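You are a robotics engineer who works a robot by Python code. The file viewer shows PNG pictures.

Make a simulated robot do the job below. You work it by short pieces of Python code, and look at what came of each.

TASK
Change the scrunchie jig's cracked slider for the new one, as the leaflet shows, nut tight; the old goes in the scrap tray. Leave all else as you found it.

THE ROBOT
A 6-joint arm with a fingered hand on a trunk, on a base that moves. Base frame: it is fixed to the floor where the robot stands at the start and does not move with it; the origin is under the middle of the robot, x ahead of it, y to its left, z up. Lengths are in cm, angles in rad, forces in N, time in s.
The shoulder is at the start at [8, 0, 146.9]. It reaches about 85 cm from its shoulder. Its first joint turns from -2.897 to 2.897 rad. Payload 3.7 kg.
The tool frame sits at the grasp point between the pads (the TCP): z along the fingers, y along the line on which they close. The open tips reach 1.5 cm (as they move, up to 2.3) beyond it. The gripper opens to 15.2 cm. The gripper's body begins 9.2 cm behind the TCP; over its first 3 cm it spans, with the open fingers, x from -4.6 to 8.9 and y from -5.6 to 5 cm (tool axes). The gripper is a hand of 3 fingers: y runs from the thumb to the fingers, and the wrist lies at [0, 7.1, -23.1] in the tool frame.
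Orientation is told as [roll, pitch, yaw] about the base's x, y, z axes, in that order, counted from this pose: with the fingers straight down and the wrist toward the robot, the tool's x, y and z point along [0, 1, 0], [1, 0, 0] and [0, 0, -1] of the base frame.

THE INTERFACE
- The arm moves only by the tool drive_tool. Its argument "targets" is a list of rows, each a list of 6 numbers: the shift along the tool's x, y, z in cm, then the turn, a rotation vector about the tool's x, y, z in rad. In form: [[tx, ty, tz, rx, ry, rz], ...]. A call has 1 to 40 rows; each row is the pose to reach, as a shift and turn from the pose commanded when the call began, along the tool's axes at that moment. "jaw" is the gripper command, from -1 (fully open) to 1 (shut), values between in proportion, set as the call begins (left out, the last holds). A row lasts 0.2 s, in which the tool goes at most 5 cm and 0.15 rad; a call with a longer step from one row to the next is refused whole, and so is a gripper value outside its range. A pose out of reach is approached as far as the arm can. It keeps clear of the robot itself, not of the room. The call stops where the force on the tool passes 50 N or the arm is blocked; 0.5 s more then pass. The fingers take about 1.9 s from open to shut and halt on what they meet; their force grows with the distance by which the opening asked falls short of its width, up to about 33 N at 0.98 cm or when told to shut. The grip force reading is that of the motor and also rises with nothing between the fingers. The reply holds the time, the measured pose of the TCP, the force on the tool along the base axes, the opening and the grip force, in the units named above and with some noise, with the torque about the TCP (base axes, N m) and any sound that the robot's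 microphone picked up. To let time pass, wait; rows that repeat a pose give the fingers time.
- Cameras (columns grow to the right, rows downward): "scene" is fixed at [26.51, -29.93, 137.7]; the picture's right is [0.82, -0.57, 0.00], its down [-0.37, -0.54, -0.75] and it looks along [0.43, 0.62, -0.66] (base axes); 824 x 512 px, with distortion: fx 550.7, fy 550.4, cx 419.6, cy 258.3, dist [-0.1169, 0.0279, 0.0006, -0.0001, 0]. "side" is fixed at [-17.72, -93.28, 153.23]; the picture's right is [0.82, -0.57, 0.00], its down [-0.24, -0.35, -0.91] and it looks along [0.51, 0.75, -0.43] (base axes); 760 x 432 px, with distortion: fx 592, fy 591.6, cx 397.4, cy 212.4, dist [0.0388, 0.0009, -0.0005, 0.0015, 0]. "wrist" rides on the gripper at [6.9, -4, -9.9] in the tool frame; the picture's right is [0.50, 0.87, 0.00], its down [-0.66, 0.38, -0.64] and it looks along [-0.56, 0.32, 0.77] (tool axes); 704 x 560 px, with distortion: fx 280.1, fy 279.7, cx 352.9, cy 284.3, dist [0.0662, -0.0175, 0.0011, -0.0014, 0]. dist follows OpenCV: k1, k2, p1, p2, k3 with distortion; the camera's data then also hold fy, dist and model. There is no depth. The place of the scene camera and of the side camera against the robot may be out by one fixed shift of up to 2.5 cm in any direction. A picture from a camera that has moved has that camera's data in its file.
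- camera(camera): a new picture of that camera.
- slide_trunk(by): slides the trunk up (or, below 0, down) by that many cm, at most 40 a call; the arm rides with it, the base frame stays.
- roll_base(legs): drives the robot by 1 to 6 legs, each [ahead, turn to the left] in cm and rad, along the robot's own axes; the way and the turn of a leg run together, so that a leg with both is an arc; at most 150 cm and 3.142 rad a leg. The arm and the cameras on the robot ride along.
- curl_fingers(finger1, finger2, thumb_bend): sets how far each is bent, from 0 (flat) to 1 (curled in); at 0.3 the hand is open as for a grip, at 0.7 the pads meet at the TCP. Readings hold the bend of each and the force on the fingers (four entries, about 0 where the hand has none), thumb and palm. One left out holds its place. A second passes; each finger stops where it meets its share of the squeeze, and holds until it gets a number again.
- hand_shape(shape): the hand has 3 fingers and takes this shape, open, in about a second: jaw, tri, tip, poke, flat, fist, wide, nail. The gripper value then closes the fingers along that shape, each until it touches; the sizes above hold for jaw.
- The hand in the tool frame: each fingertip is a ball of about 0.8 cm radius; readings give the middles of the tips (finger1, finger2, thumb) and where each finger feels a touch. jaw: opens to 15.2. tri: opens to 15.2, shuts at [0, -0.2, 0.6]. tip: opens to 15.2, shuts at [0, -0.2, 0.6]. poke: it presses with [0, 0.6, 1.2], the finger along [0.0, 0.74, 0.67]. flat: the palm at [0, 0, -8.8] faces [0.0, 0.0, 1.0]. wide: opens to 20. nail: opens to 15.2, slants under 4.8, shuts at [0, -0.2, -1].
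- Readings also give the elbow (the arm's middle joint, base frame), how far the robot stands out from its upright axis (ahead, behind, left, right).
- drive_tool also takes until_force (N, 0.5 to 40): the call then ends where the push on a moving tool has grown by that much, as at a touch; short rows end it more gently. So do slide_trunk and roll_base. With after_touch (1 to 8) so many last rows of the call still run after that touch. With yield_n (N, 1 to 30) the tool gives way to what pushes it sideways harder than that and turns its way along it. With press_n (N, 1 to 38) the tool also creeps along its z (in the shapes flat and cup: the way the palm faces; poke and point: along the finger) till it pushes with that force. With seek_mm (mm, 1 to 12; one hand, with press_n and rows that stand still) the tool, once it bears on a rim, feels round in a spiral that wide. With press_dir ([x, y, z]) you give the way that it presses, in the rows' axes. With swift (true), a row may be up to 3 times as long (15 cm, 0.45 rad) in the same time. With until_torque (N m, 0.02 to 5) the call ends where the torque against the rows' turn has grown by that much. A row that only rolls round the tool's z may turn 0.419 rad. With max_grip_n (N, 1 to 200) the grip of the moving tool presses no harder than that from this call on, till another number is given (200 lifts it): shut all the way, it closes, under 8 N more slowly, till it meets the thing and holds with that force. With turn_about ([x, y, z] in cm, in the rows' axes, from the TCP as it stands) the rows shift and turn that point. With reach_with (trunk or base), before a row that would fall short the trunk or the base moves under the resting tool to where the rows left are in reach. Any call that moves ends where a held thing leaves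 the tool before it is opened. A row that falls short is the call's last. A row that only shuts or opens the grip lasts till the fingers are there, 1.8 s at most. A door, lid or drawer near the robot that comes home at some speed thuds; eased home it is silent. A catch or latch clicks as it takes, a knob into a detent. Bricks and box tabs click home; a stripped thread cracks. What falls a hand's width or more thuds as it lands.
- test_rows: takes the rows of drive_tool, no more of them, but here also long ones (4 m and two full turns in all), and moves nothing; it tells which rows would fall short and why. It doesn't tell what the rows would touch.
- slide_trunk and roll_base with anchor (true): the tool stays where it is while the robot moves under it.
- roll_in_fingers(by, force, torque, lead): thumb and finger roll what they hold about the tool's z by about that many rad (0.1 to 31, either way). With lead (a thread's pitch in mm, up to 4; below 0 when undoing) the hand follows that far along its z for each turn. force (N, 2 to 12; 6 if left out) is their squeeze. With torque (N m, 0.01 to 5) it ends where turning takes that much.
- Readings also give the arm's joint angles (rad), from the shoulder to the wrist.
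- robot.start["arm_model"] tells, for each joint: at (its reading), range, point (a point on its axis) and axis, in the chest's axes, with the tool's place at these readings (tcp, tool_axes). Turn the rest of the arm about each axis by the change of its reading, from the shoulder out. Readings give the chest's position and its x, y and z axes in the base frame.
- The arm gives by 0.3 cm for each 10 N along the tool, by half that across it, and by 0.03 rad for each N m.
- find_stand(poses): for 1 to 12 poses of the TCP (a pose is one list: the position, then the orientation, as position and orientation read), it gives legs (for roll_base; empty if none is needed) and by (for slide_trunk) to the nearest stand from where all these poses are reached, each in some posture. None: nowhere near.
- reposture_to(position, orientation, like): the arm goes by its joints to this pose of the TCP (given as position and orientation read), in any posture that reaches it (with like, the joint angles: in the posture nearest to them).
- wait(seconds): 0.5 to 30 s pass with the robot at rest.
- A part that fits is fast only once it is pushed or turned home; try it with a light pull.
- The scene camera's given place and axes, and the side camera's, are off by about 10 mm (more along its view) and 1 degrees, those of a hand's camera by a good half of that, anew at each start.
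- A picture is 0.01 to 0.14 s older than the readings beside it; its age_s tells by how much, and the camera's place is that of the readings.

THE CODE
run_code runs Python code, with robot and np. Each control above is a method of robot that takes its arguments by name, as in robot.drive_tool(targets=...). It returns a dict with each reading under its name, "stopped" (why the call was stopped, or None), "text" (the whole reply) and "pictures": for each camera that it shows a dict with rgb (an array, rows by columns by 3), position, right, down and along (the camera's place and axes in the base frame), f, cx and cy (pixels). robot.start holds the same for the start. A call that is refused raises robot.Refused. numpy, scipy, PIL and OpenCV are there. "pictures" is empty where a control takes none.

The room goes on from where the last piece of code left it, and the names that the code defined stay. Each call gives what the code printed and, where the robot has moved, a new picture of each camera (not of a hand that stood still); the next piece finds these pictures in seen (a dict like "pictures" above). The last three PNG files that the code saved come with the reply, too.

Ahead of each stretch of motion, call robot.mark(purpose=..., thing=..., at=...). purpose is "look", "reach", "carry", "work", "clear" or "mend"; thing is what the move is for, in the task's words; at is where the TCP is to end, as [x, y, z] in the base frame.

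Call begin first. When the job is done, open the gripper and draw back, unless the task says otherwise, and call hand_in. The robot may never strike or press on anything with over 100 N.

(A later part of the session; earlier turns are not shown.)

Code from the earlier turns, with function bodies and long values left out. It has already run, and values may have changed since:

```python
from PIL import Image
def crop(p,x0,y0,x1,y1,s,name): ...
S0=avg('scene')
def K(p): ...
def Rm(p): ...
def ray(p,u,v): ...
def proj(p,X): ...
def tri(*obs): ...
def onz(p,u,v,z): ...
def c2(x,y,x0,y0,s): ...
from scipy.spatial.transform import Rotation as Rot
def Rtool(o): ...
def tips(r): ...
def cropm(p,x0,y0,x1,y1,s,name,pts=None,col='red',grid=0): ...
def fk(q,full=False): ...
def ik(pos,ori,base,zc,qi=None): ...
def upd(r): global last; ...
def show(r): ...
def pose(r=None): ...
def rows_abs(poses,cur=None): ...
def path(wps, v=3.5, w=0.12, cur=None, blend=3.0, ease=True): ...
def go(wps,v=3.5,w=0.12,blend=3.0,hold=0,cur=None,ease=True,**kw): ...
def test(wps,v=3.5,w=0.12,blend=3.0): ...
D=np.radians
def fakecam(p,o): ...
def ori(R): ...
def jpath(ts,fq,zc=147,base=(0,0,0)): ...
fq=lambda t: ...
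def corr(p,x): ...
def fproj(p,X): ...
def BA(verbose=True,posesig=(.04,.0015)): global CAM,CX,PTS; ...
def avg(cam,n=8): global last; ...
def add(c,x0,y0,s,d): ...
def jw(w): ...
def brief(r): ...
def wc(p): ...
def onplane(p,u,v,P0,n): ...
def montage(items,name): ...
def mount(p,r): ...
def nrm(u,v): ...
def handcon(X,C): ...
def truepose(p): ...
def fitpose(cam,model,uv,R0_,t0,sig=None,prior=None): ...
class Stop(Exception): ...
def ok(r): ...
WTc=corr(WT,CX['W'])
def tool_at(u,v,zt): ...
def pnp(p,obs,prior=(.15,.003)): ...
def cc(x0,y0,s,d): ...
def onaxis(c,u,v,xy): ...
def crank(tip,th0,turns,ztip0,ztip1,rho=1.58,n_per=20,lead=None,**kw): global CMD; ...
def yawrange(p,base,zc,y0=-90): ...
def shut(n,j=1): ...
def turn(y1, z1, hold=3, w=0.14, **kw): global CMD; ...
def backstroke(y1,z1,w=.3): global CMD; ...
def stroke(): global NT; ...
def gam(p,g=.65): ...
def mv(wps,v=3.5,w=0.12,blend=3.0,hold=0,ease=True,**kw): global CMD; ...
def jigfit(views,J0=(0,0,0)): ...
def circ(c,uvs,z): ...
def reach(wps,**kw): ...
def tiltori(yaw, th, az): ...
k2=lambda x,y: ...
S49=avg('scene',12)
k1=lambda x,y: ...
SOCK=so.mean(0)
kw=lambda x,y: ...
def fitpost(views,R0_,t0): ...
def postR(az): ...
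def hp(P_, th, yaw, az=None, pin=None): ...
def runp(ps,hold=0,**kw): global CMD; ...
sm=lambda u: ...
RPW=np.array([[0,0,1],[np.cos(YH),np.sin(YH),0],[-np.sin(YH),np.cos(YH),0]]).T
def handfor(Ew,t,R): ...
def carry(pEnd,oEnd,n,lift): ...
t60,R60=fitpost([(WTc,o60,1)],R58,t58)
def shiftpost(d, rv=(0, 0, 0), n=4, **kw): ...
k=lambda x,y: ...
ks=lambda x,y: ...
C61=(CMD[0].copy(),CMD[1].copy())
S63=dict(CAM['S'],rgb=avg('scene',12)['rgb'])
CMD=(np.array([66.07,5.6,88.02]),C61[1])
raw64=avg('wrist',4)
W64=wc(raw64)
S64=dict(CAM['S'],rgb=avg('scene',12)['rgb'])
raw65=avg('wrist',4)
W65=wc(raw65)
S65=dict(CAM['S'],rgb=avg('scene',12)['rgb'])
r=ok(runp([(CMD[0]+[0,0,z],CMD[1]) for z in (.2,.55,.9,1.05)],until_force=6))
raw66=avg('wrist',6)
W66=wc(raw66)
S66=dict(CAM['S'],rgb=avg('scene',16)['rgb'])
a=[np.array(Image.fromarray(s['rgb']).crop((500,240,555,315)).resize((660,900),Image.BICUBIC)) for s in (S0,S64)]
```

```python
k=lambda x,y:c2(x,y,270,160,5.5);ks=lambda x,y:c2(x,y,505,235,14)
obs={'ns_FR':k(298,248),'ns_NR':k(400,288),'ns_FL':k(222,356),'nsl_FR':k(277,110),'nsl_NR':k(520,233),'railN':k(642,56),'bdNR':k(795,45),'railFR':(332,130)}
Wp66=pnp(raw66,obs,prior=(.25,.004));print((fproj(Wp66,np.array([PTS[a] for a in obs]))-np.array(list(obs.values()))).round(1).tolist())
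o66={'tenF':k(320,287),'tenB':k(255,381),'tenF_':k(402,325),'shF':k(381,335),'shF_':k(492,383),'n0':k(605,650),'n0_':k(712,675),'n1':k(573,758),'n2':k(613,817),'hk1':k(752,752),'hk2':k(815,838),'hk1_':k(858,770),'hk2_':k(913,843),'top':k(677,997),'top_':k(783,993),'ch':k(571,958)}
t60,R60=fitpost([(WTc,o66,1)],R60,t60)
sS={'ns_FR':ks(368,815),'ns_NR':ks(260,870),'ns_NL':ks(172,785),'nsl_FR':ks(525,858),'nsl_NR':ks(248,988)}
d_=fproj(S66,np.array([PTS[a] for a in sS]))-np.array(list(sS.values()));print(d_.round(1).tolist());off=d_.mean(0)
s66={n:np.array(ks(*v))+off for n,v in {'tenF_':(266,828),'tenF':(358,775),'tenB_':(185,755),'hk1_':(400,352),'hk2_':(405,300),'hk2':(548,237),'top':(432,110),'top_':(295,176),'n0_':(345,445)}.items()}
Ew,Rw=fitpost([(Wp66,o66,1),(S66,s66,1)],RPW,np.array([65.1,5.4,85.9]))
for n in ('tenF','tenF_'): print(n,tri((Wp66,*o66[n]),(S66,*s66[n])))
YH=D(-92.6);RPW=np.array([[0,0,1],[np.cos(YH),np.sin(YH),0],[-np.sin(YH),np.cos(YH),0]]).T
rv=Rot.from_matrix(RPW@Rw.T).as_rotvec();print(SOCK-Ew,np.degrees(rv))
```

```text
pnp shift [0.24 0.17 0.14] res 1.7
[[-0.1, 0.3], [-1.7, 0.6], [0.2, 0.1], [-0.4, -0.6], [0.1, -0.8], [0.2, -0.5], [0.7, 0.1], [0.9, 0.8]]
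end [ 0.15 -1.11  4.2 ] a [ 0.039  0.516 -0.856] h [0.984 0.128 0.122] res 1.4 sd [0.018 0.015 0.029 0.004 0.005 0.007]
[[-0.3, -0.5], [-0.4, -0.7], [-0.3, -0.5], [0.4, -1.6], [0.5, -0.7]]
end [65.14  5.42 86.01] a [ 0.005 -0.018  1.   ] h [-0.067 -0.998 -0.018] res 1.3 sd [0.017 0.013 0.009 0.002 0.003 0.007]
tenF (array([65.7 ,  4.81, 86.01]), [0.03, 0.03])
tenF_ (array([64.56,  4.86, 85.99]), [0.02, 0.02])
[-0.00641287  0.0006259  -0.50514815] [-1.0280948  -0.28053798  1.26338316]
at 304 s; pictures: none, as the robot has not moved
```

```python
r=ok(shiftpost([0,0,-0.3],rv,n=3))
r=shiftpost([0,0,-1.35],n=7,until_force=4);brief(r)
C66=(CMD[0].copy(),CMD[1].copy())
if r['stopped'] is None:
    r=shiftpost([0,0,-1.2],n=12,until_force=15);brief(r)
raw67=avg('wrist',4);W67=wc(raw67)
cropm(W67,270,160,450,360,5,'c1.png',grid=10)
S67=dict(CAM['S'],rgb=avg('scene',12)['rgb'])
a=[np.array(Image.fromarray(s['rgb']).crop((470,240,560,320)).resize((720,640),Image.BICUBIC)) for s in (S64,S67)]
Image.fromarray(np.hstack(a)).save('c2.png')
```

```text
None t 304.5 p [65.96, 5.75, 89.84] [0.049, -0.53, -3.043] F [0.1, 0.5, 0.6] M [-0.02, -0.02, 0.02] w 1.99 g 11.5 [11.7, 11.7, 0.1, 0.1, 0.1, 0.1] [[1.75, 1.04, 0.7], [-1.12, 0.69, 0.31], [0.06, -1.98, 0.6]] ['touch: [[1.24, 0.88, 0.64], [-0.62, 0.8, 0.65], -]', "joints allow a turn about the tool's z of: [0.349, -0.175]"]
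None t 306.2 p [65.96, 5.66, 88.54] [0.047, -0.53, -3.043] F [-0.6, -0.8, 0.5] M [-0.01, 0.03, -0.05] w 1.99 g 11.6 [11.8, 11.9, 0.1, 0.0, 0.0, 0.0] [[1.75, 1.04, 0.7], [-1.12, 0.69, 0.31], [0.06, -1.98, 0.6]] ['touch: [[1.25, 0.89, 0.71], [-0.6, 0.74, 0.69], -]', "joints allow a turn about the tool's z of: [0.175, -0.175]"]
None t 308.9 p [65.97, 5.77, 87.98] [0.052, -0.53, -3.048] F [0.0, 1.5, 12.8] M [-0.02, 0.14, -0.02] w 2.07 g 13.7 [13.1, 14.4, 0.0, 0.1, 0.0, 0.0] [[1.78, 0.97, 0.78], [-1.05, 0.58, 0.21], [0.06, -1.98, 0.6]] ['touch: [[1.25, 1.02, 0.65], [-0.44, 0.77, 0.77], -]', "joints allow a turn about the tool's z of: [0.175, 0.0]"]
at 309 s; pictures: scene, wrist, side, c1.png, c2.png
```

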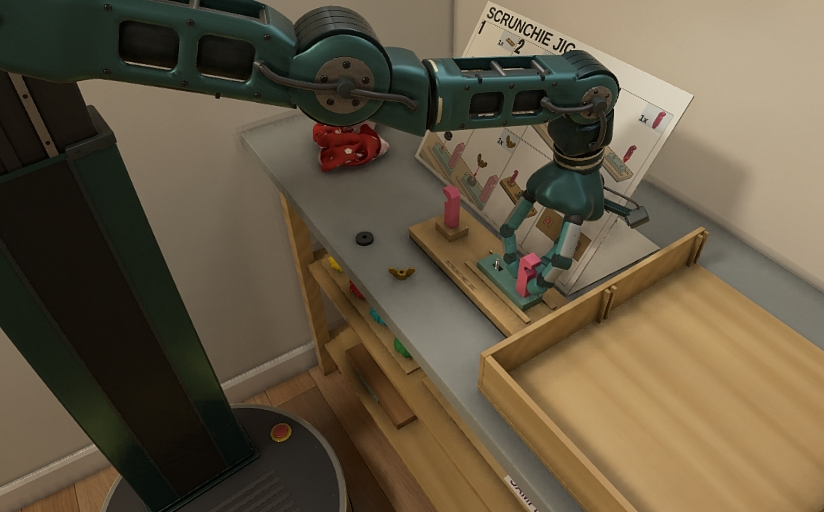

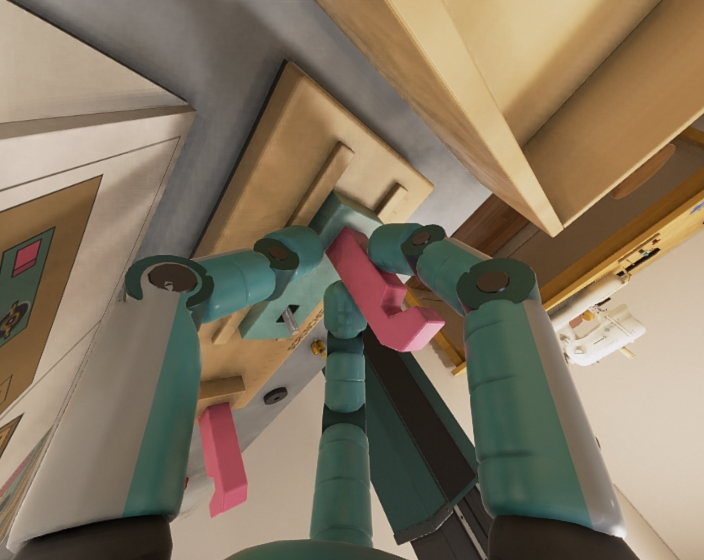

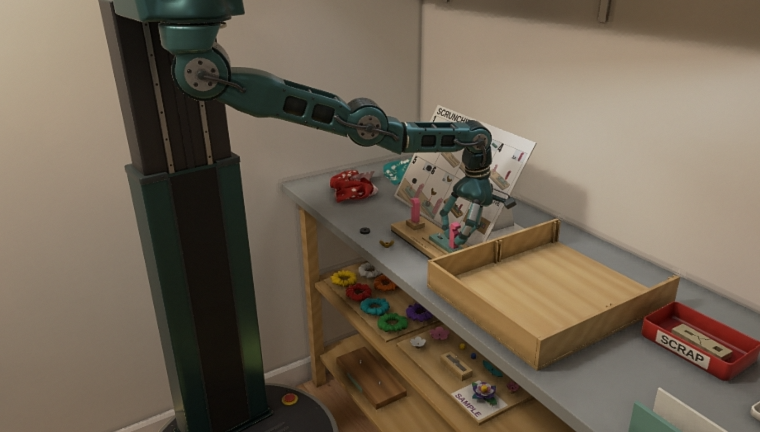

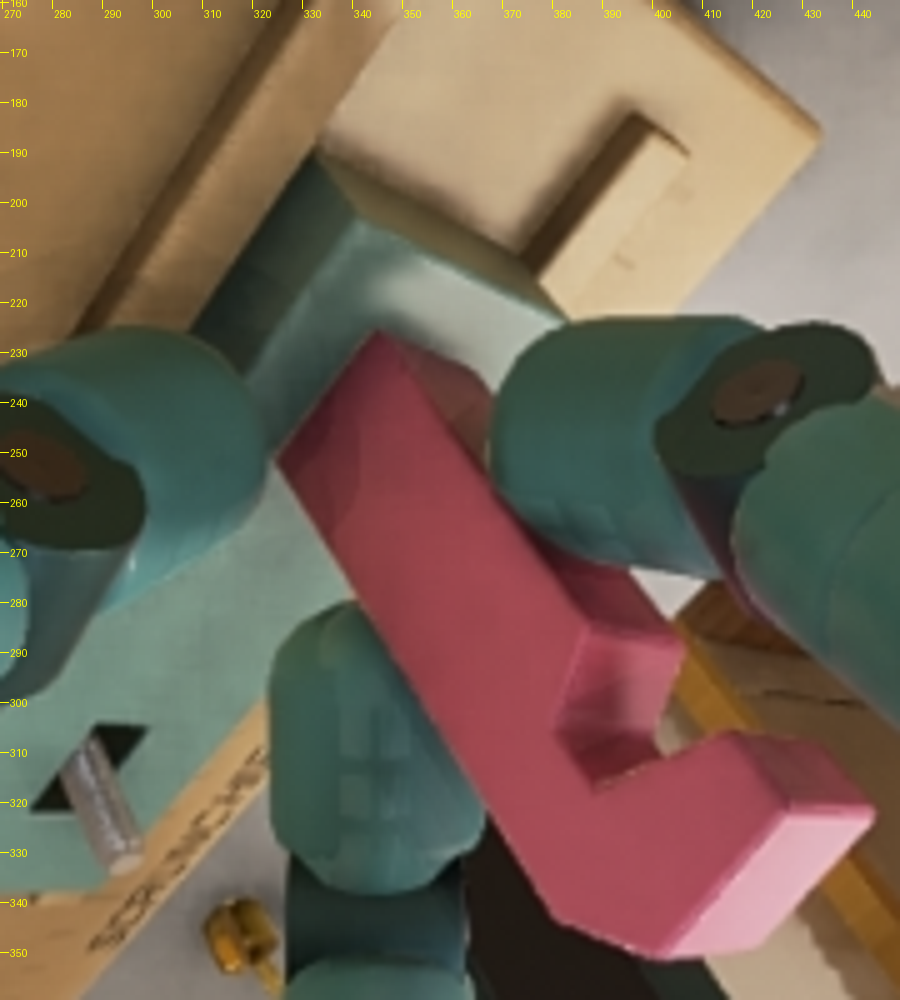

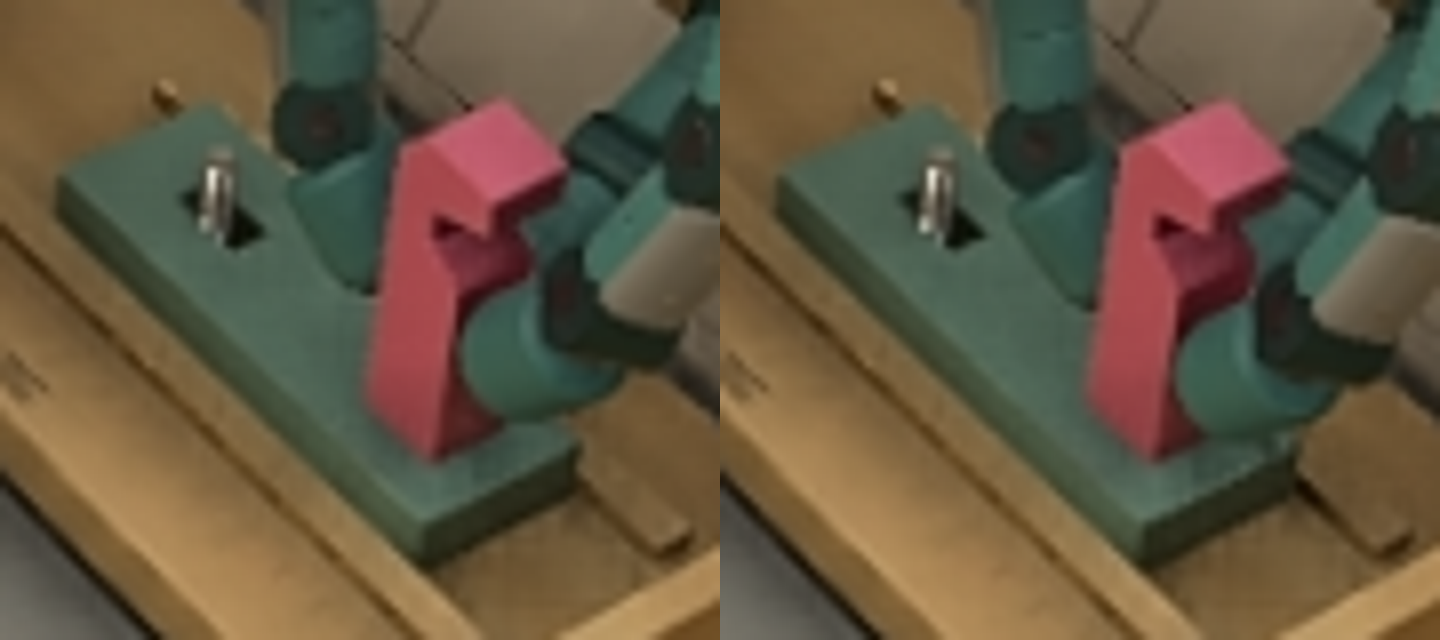

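```python
r=shiftpost([0,0,-0.4],n=3,until_force=5);brief(r)
Fz=r['contact_force'][2]
up=Fz*0.062
r=shiftpost([0,0,up],n=4);brief(r)
r=upd(robot.drive_tool(targets=[[0]*6]*3));brief(r)
S68=dict(CAM['S'],rgb=avg('scene',12)['rgb'])
raw68=avg('wrist',4);W68=wc(raw68)
cropm(W68,270,160,450,360,5,'c1.png',grid=10)
a=[np.array(Image.fromarray(s['rgb']).crop((470,240,560,320)).resize((720,640),Image.BICUBIC)) for s in (S67,S68)]
Image.fromarray(np.hstack(a)).save('c2.png')
```

```text
None t 309.8 p [66.11, 5.6, 87.55] [0.052, -0.528, -3.048] F [-0.5, 0.9, 13.1] M [-0.02, 0.14, -0.05] w 2.11 g 13.6 [13.2, 14.3, 0.0, 0.0, 0.0, 0.0] [[1.81, 1.14, 0.65], [-0.98, 0.64, 0.08], [0.06, -1.98, 0.6]] ['touch: [[1.26, 1.04, 0.65], [-0.46, 0.78, 0.7], -]', "joints allow a turn about the tool's z of: [0.175, 0.0]"]
None t 311.0 p [66.01, 5.81, 87.66] [0.048, -0.531, -3.043] F [0.8, 0.6, -1.5] M [0.04, -0.03, 0.0] w 2.1 g 12.3 [12.3, 12.6, 0.0, 0.0, 0.1, 0.1] [[1.81, 1.14, 0.65], [-1.02, 0.57, 0.16], [0.06, -1.98, 0.6]] ['touch: [[1.32, 0.98, 0.54], [-0.45, 0.79, 0.6], -]', "joints allow a turn about the tool's z of: [0.175, 0.0]"]
None t 311.8 p [66.04, 5.81, 87.65] [0.048, -0.531, -3.043] F [-0.1, 0.0, -0.3] M [-0.01, 0.02, 0.02] w 2.1 g 12.4 [12.1, 12.2, 0.0, 0.0, 0.1, 0.1] [[1.81, 1.14, 0.65], [-1.02, 0.57, 0.16], [0.06, -1.98, 0.6]] ['mean force: [0.15, 0.33, -0.22]', 'touch: [[1.35, 0.99, 0.61], [-0.5, 0.89, 0.57], -]', "joints allow a turn about the tool's z of: [0.175, 0.0]"]
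at 312 s; pictures: scene, wrist, side, c1.png, c2.png
```

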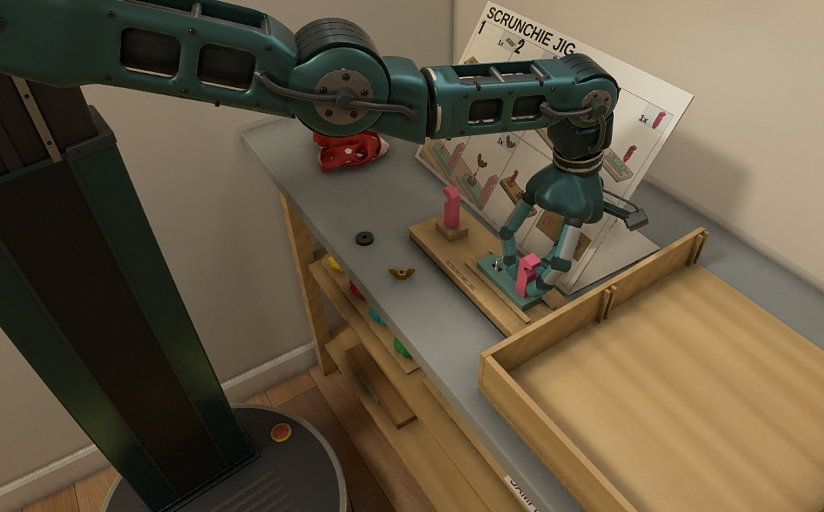

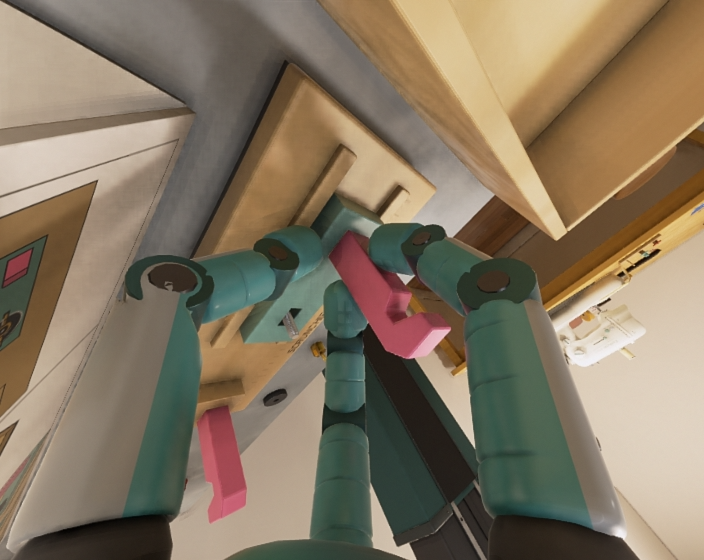

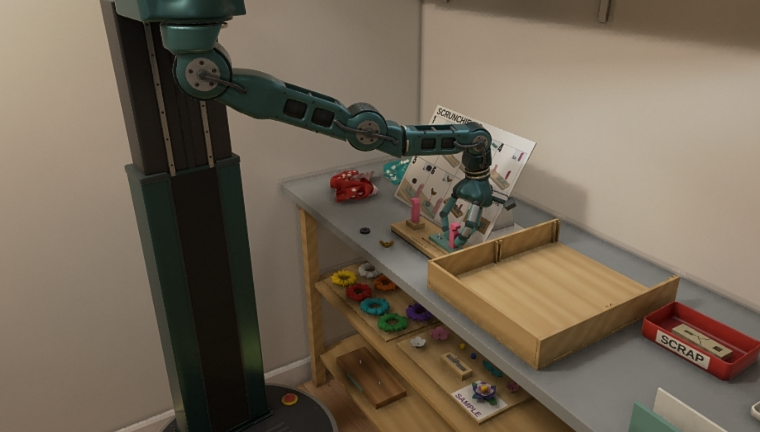

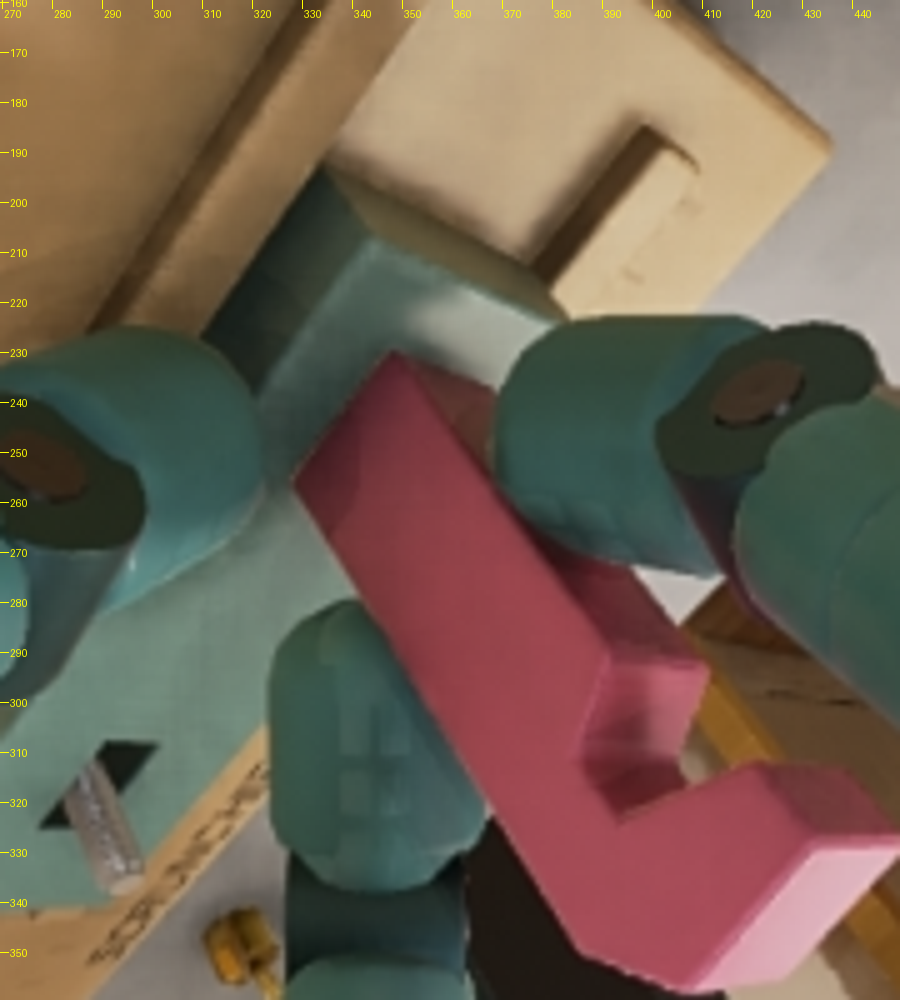

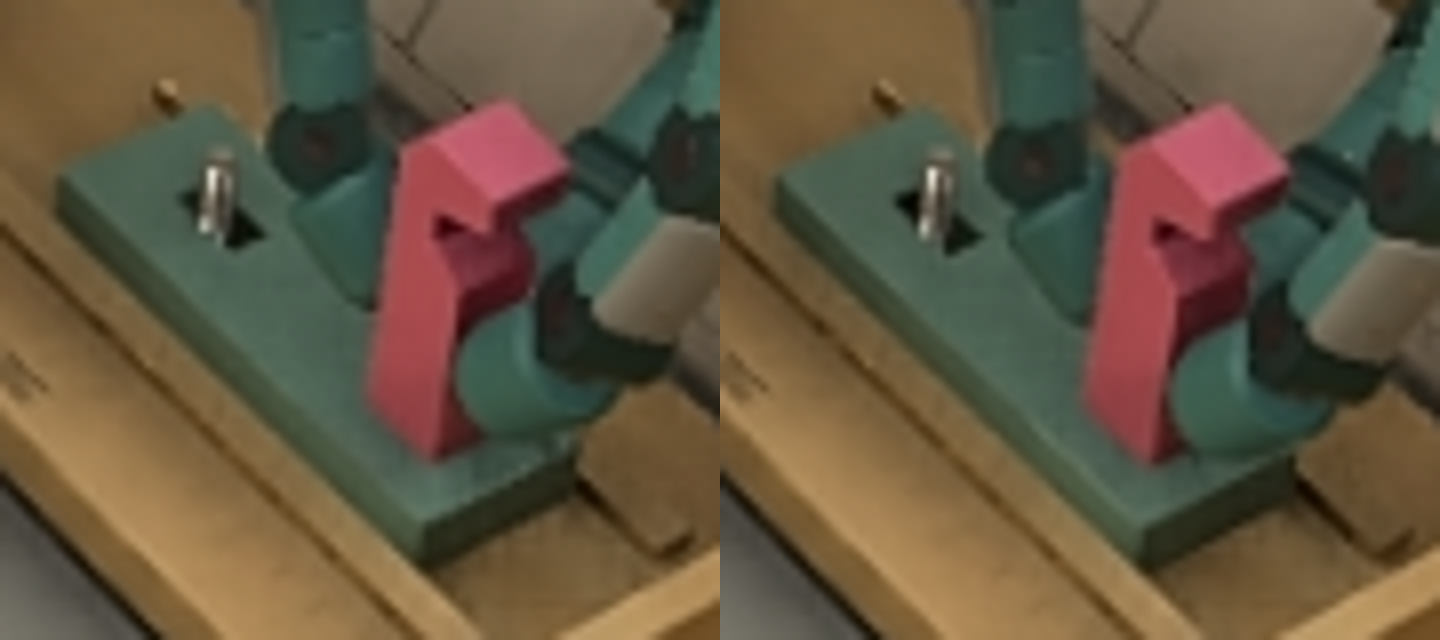

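```python
r=shiftpost([0,0,0.36],n=8,until_force=2.0);brief(r)
S69=dict(CAM['S'],rgb=avg('scene',12)['rgb'])
raw69=avg('wrist',4);W69=wc(raw69)
cropm(W69,270,160,450,360,5,'c1.png',grid=10)
a=[np.array(Image.fromarray(s['rgb']).crop((470,240,560,320)).resize((720,640),Image.BICUBIC)) for s in (S68,S69)]
Image.fromarray(np.hstack(a)).save('c2.png')
```

```text
None t 313.6 p [66.09, 5.71, 88.0] [0.048, -0.531, -3.043] F [0.7, -1.0, 0.1] M [-0.04, -0.01, -0.01] w 2.1 g 11.9 [12.1, 12.1, 0.0, 0.1, 0.0, 0.1] [[1.81, 1.14, 0.65], [-1.02, 0.57, 0.16], [0.06, -1.98, 0.6]] ['touch: [[1.31, 0.95, 0.6], [-0.51, 0.81, 0.55], -]', "joints allow a turn about the tool's z of: [0.175, 0.0]"]
at 314 s; pictures: scene, wrist, side, c1.png, c2.png
```

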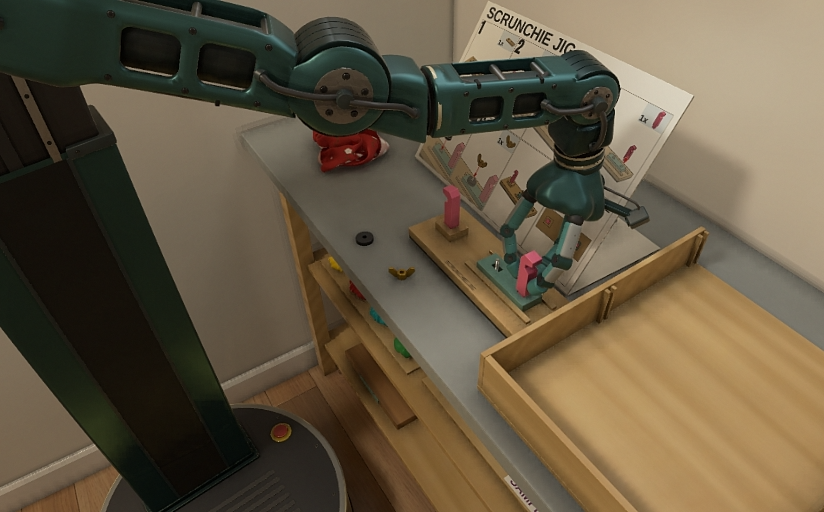

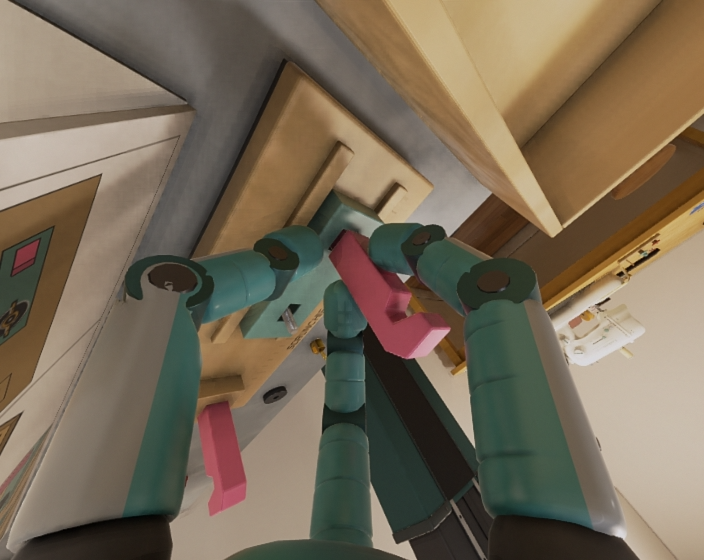

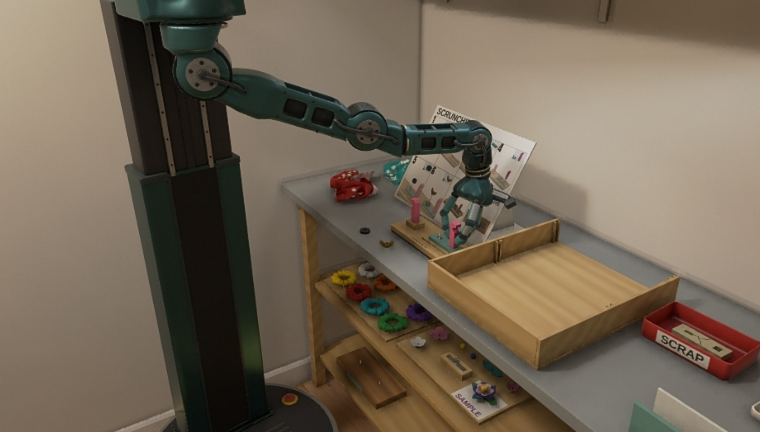

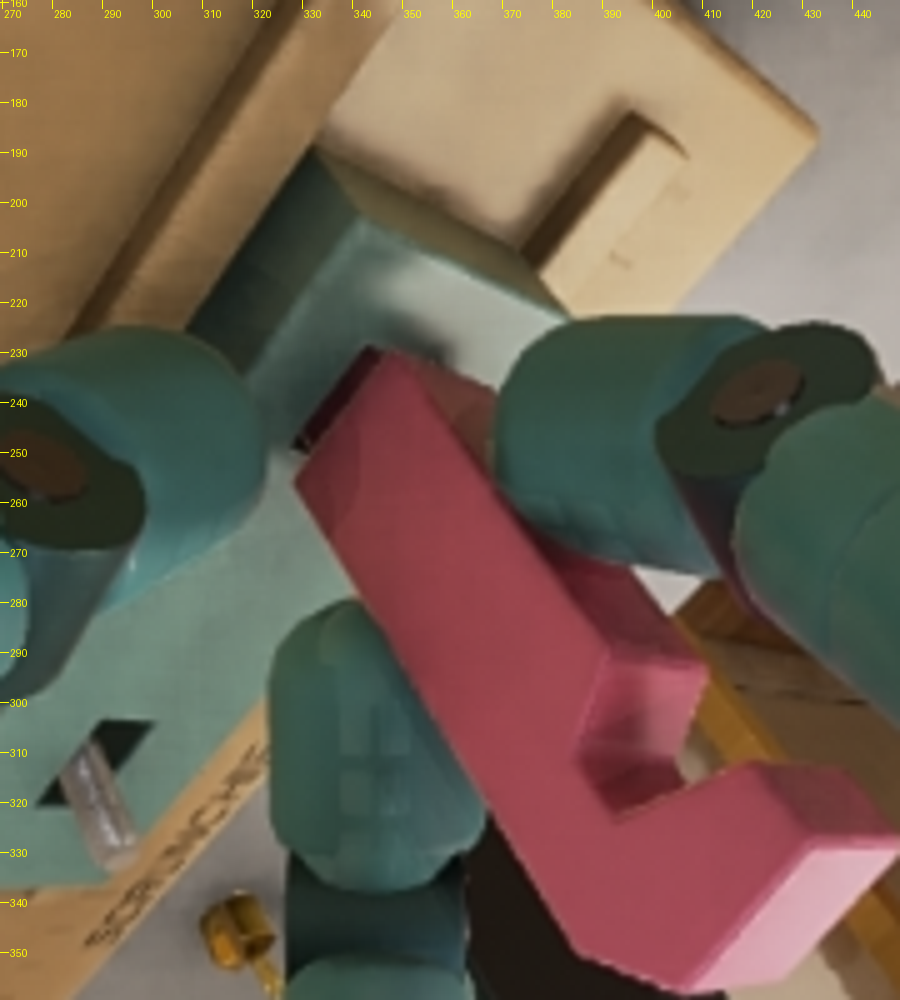

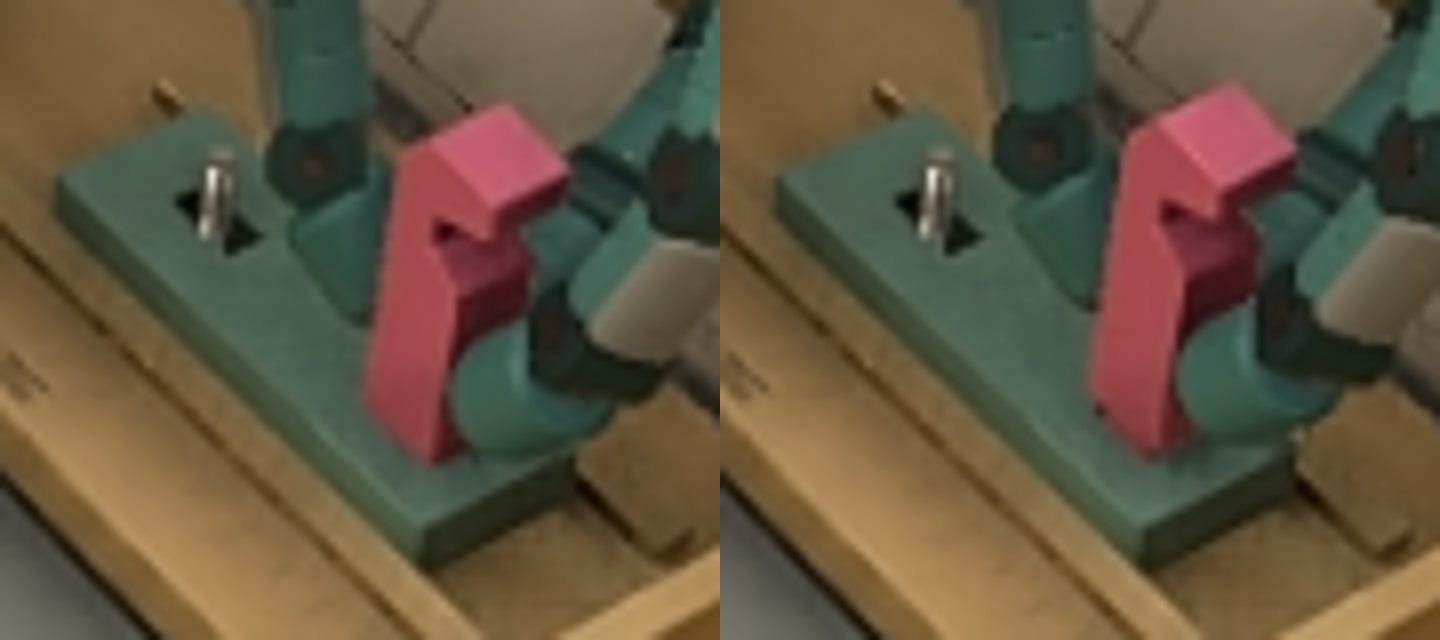

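```python
r=ok(shiftpost([0,0,1.25],n=4,until_force=4))
raw70=avg('wrist',6);W70=wc(raw70)
cropm(W70,270,160,460,370,5,'c1.png',grid=10)
S70=dict(CAM['S'],rgb=avg('scene',16)['rgb']);cropm(S70,505,235,555,310,14,'c2.png',grid=5)
```

```text
None t 314.8 p [66.16, 5.68, 89.14] [0.048, -0.529, -3.043] F [0.4, -0.1, 0.1] M [-0.03, -0.02, 0.03] w 2.1 g 11.9 [12.1, 12.1, 0.1, 0.1, 0.1, 0.0] [[1.81, 1.14, 0.65], [-1.02, 0.57, 0.16], [0.06, -1.98, 0.6]] ['touch: [[1.28, 1.02, 0.56], [-0.48, 0.83, 0.57], -]', "joints allow a turn about the tool's z of: [0.349, -0.175]"]
at 315 s; pictures: scene, wrist, side, c1.png, c2.png
```

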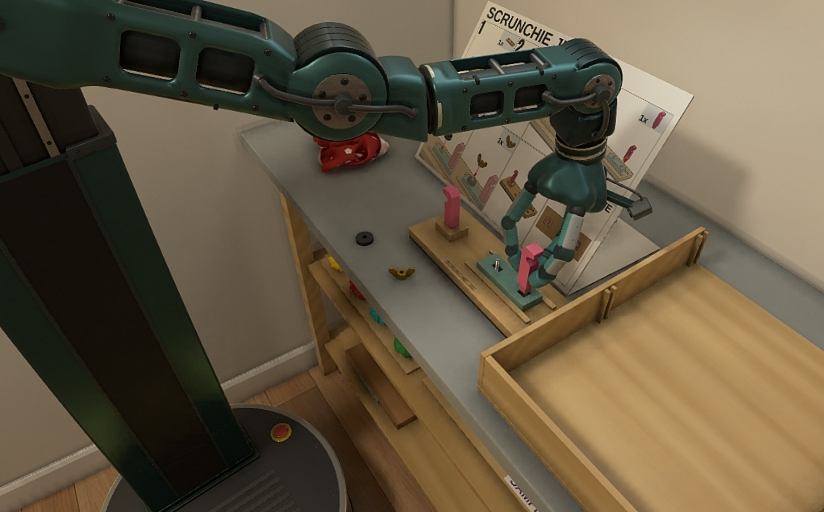

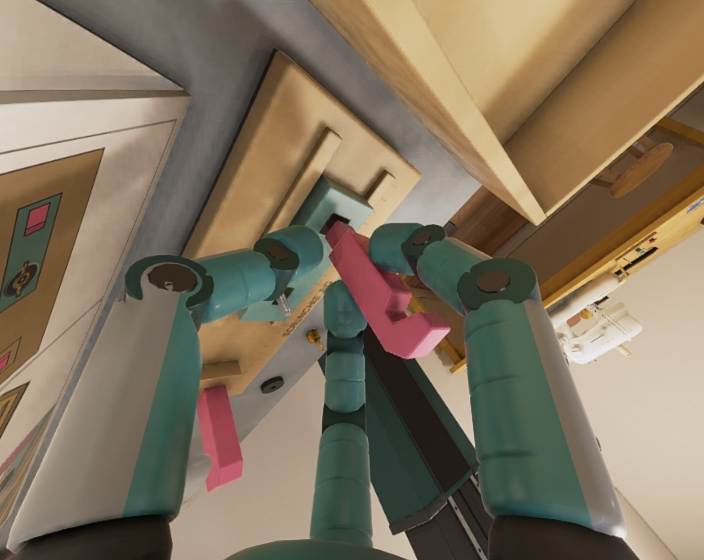

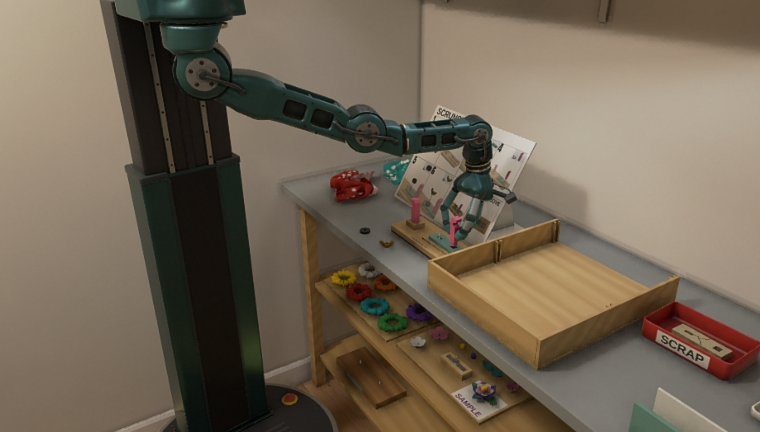

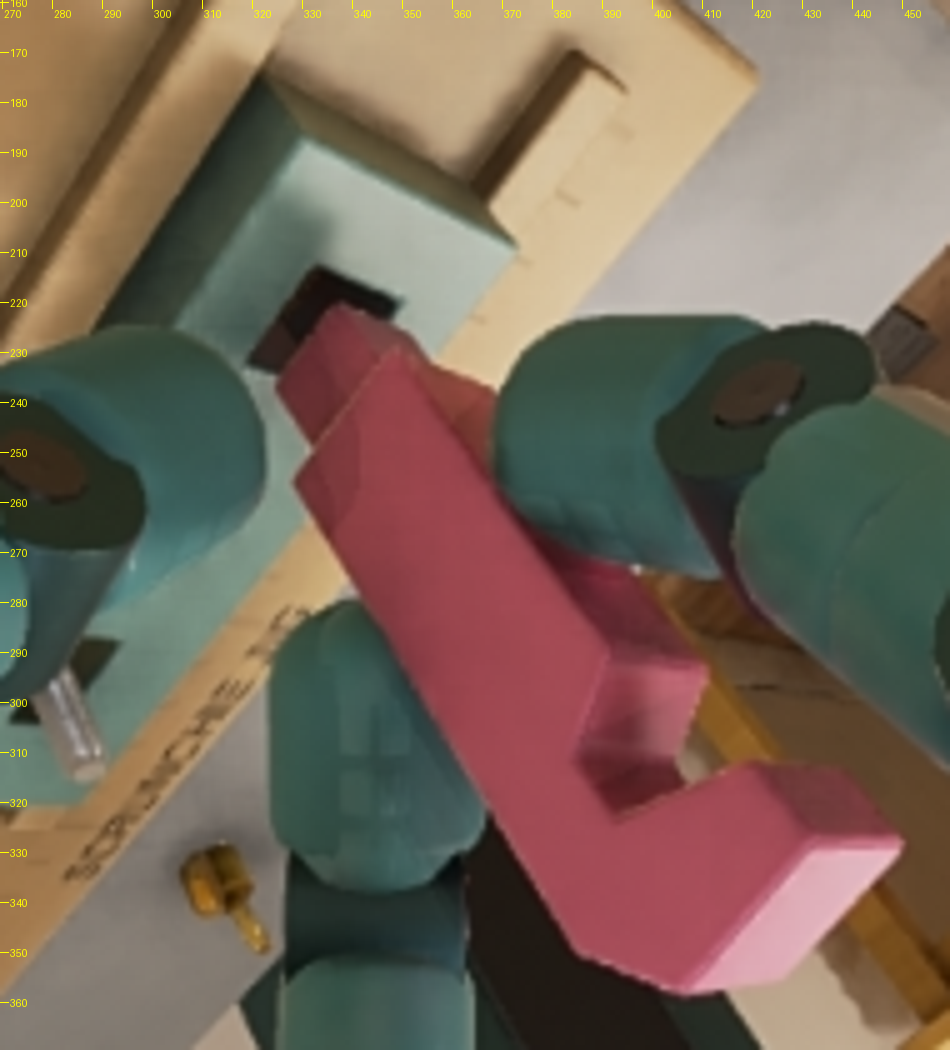

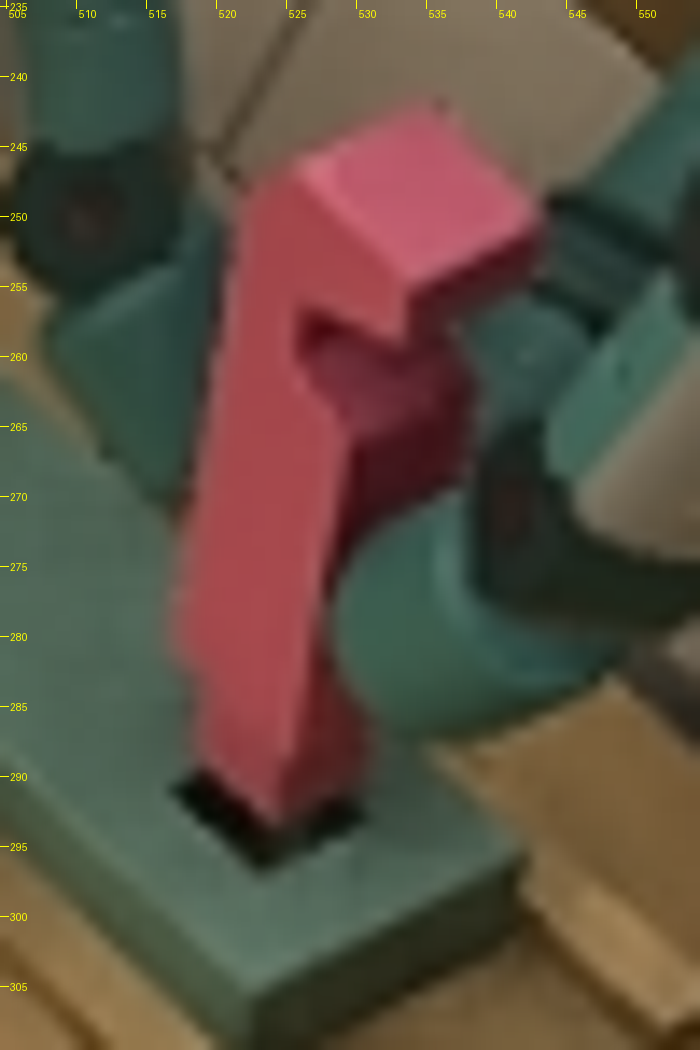

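```python
k=lambda x,y:c2(x,y,270,160,5)
obs={'ns_FR':k(316,264),'ns_NR':k(408,300),'ns_FL':k(244,364),'nsl_FR':k(304,137),'nsl_NR':k(520,248),'railN':k(627,93),'bdNR':k(760,84)}
Wp70=pnp(raw70,obs,prior=(.25,.004));print((fproj(Wp70,np.array([PTS[a] for a in obs]))-np.array(list(obs.values()))).round(1).tolist())
o70={'tenF':k(338,303),'tenB':k(275,383),'tenF_':k(412,337),'shF':k(394,349),'shB':k(293,483),'n0':k(608,652),'n0_':k(710,668),'n1':k(577,762),'n2':k(619,823),'hk1':k(748,760),'hk2':k(812,843),'hk1_':k(848,768),'hk2_':k(905,843),'top':k(682,995),'top_':k(780,985),'ch':k(580,953)}
t60,R60=fitpost([(WTc,o70,1)],R60,t60)
sS={'ns_FR':ks(370,815),'ns_NR':ks(262,872),'ns_NL':ks(168,790),'nsl_FR':ks(527,858),'nsl_NR':ks(248,992)}
d_=fproj(S70,np.array([PTS[a] for a in sS]))-np.array(list(sS.values()));off=d_.mean(0);print(off)
s70={n:np.array(ks(*v))+off for n,v in {'tenF_':(275,822),'tenF':(368,770),'tenB_':(195,750),'hk1_':(402,340),'hk2_':(408,290),'hk2':(548,220),'top':(428,98),'top_':(298,166),'n0_':(348,435)}.items()}
Ew,Rw=fitpost([(Wp70,o70,1),(S70,s70,1)],RPW,np.array([65.1,5.4,85.9]))
rv=Rot.from_matrix(RPW@Rw.T).as_rotvec();print(SOCK-Ew,np.degrees(rv))
```

```text
pnp shift [0.46 0.21 0.19] res 1.7
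[[0.4, 0.4], [-1.7, 0.8], [0.7, -0.3], [0.0, -0.1], [-0.5, -0.1], [0.1, -0.6], [0.8, -0.0]]
end [ 0.34 -0.62  3.49] a [ 0.036  0.501 -0.865] h [0.989 0.105 0.102] res 1.6 sd [0.017 0.015 0.023 0.004 0.005 0.006]
[-0.04630262 -0.94524723]
end [65.28  5.35 86.16] a [-0.005  0.011  1.   ] h [-0.021 -1.     0.011] res 1.9 sd [0.017 0.013 0.008 0.002 0.003 0.007]
[-0.14380633  0.06821814 -0.66057618] [ 0.62189094  0.2740232  -1.4018593 ]
at 315 s; pictures: none, as the robot has not moved
```

```python
for nm,Wp,ow,os_,sob,ssc in [('now',Wp70,o70,{'tenF':ks(368,770),'tenF_':ks(275,822)},obs,sS)]:
    for a,c in (('tenF','ns_FR'),('tenF_','ns_NR')):
        A,e1=tri((Wp,*ow[a]),(S70,*os_[a]));C,e2=tri((Wp,*sob[c]),(S70,*ssc[c]));print(a,A-C,e1,e2,C)
cropm(W70,305,200,365,255,16,'c1.png',grid=5)
cropm(S70,512,280,536,300,40,'c2.png',grid=2)
d=np.abs(S70['rgb'].astype(int)-S49['rgb']).max(2)
a=[np.array(Image.fromarray(s['rgb']).crop((400,210,560,340)).resize((800,650),Image.BICUBIC)) for s in (S49,S70)]
Image.fromarray(np.hstack(a)).save('c3.png')
```

```text
tenF [-0.05  0.07  0.55] [0.03, 0.03] [0.03, 0.03] [65.78  4.7  85.46]
tenF_ [0.16 0.13 0.51] [0.07, 0.07] [0.03, 0.03] [64.42  4.69 85.51]
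at 315 s; pictures: c1.png, c2.png, c3.png
```

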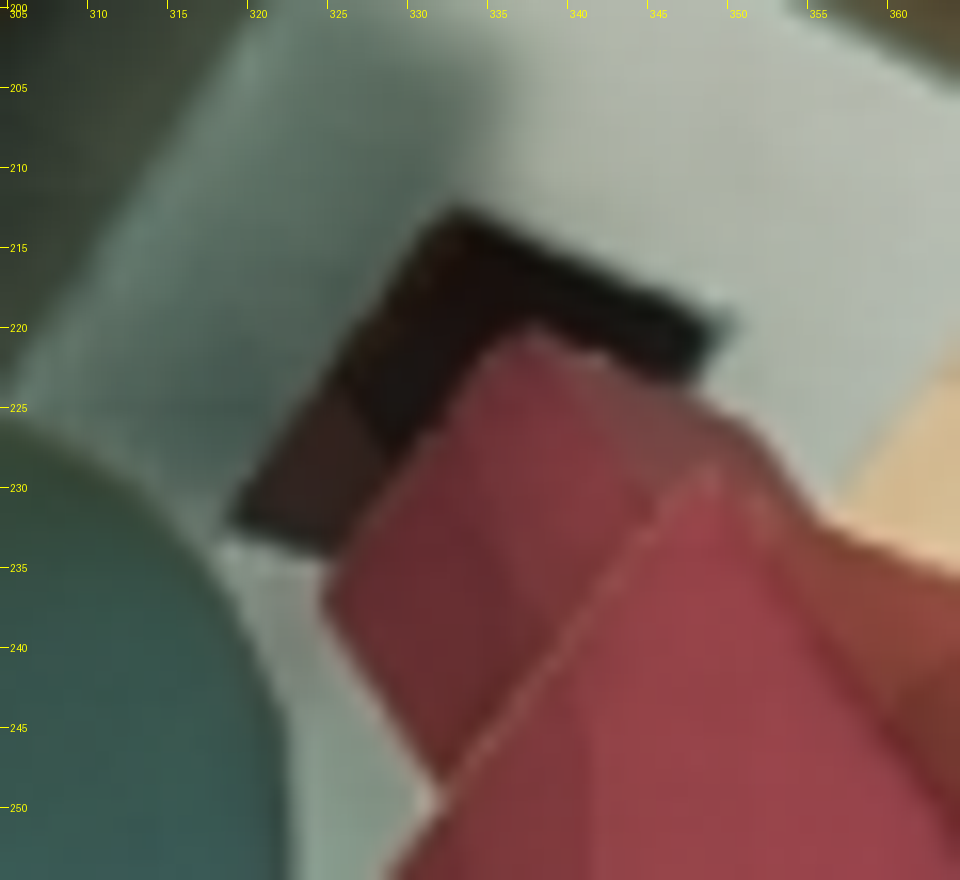

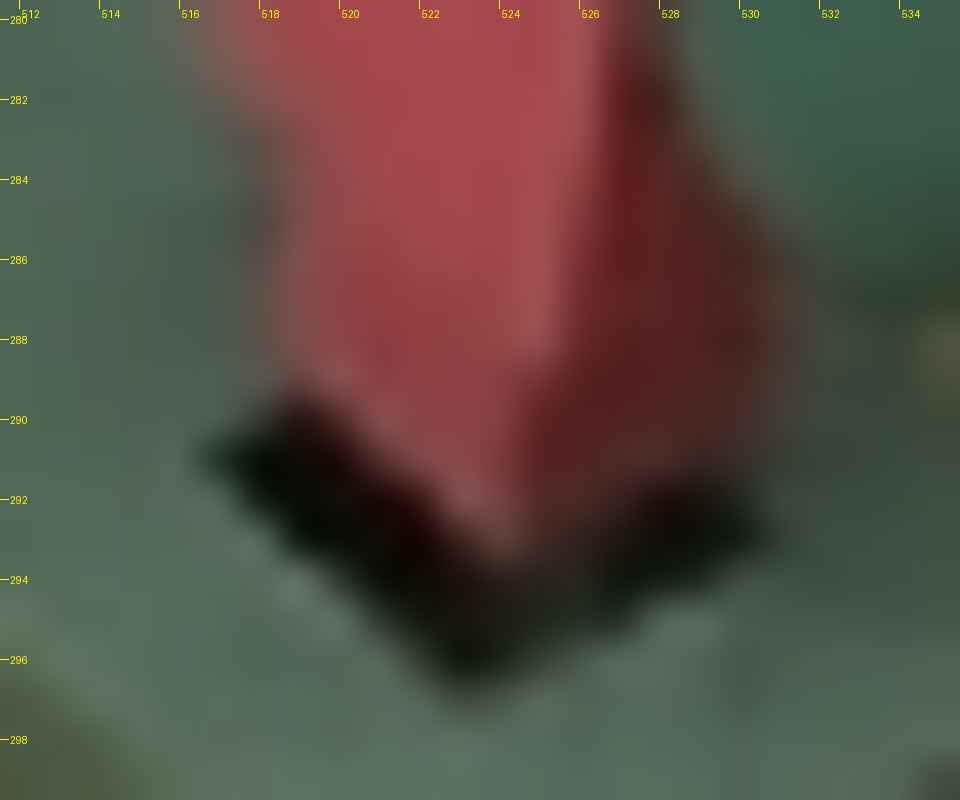

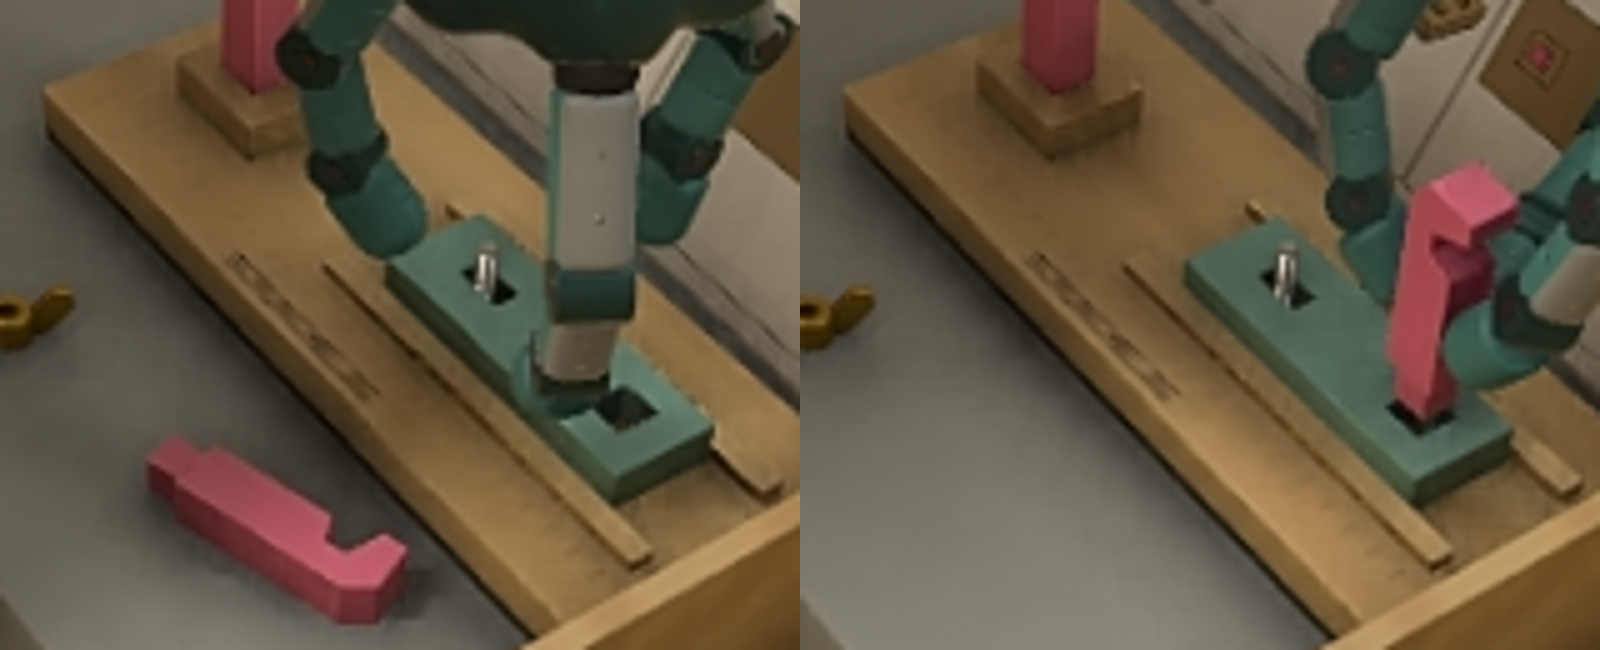

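```python
r=ok(shiftpost([-0.08,0,-0.3],np.radians([0.4,0.2,-0.8]),n=3))
z0=CMD[0].copy();o0=CMD[1].copy()
r=shiftpost([0,0,-1.75],n=10,until_force=4);brief(r)
S71=dict(CAM['S'],rgb=avg('scene',12)['rgb'])
raw71=avg('wrist',4);W71=wc(raw71)
cropm(W71,270,160,460,370,5,'c1.png',grid=10)
a=[np.array(Image.fromarray(s['rgb']).crop((470,240,560,320)).resize((720,640),Image.BICUBIC)) for s in (S68,S71)]
Image.fromarray(np.hstack(a)).save('c2.png')
```

```text
None t 315.9 p [65.96, 5.62, 89.05] [0.042, -0.537, -3.05] F [-0.1, 0.3, -0.5] M [-0.01, 0.05, -0.02] w 2.1 g 12.3 [12.1, 12.0, 0.0, 0.0, 0.0, 0.0] [[1.81, 1.14, 0.65], [-1.02, 0.57, 0.16], [0.06, -1.98, 0.6]] ['touch: [[1.3, 0.99, 0.68], [-0.54, 0.83, 0.61], -]', "joints allow a turn about the tool's z of: [0.175, -0.175]"]
stopped in row 10: the force on the tool changed by as much as was asked; the commanded pose now lies on the row's line, as far along as the tool got t 318.5 p [66.01, 5.59, 87.59] [0.042, -0.537, -3.05] F [0.0, -1.0, 0.4] M [-0.01, 0.0, -0.01] w 2.11 g 12.1 [12.7, 12.3, 0.0, 0.0, 0.0, 0.0] [[1.81, 1.14, 0.65], [-1.02, 0.57, 0.16], [0.06, -1.98, 0.6]] ['touch: [[1.24, 0.97, 0.56], [-0.5, 0.74, 0.62], -]', "joints allow a turn about the tool's z of: [0.175, 0.0]", "stopped in row 10: the force on the tool changed by as much as was asked; the commanded pose now lies on the row's line, as far along as the tool got"]
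at 319 s; pictures: scene, wrist, side, c1.png, c2.png
```

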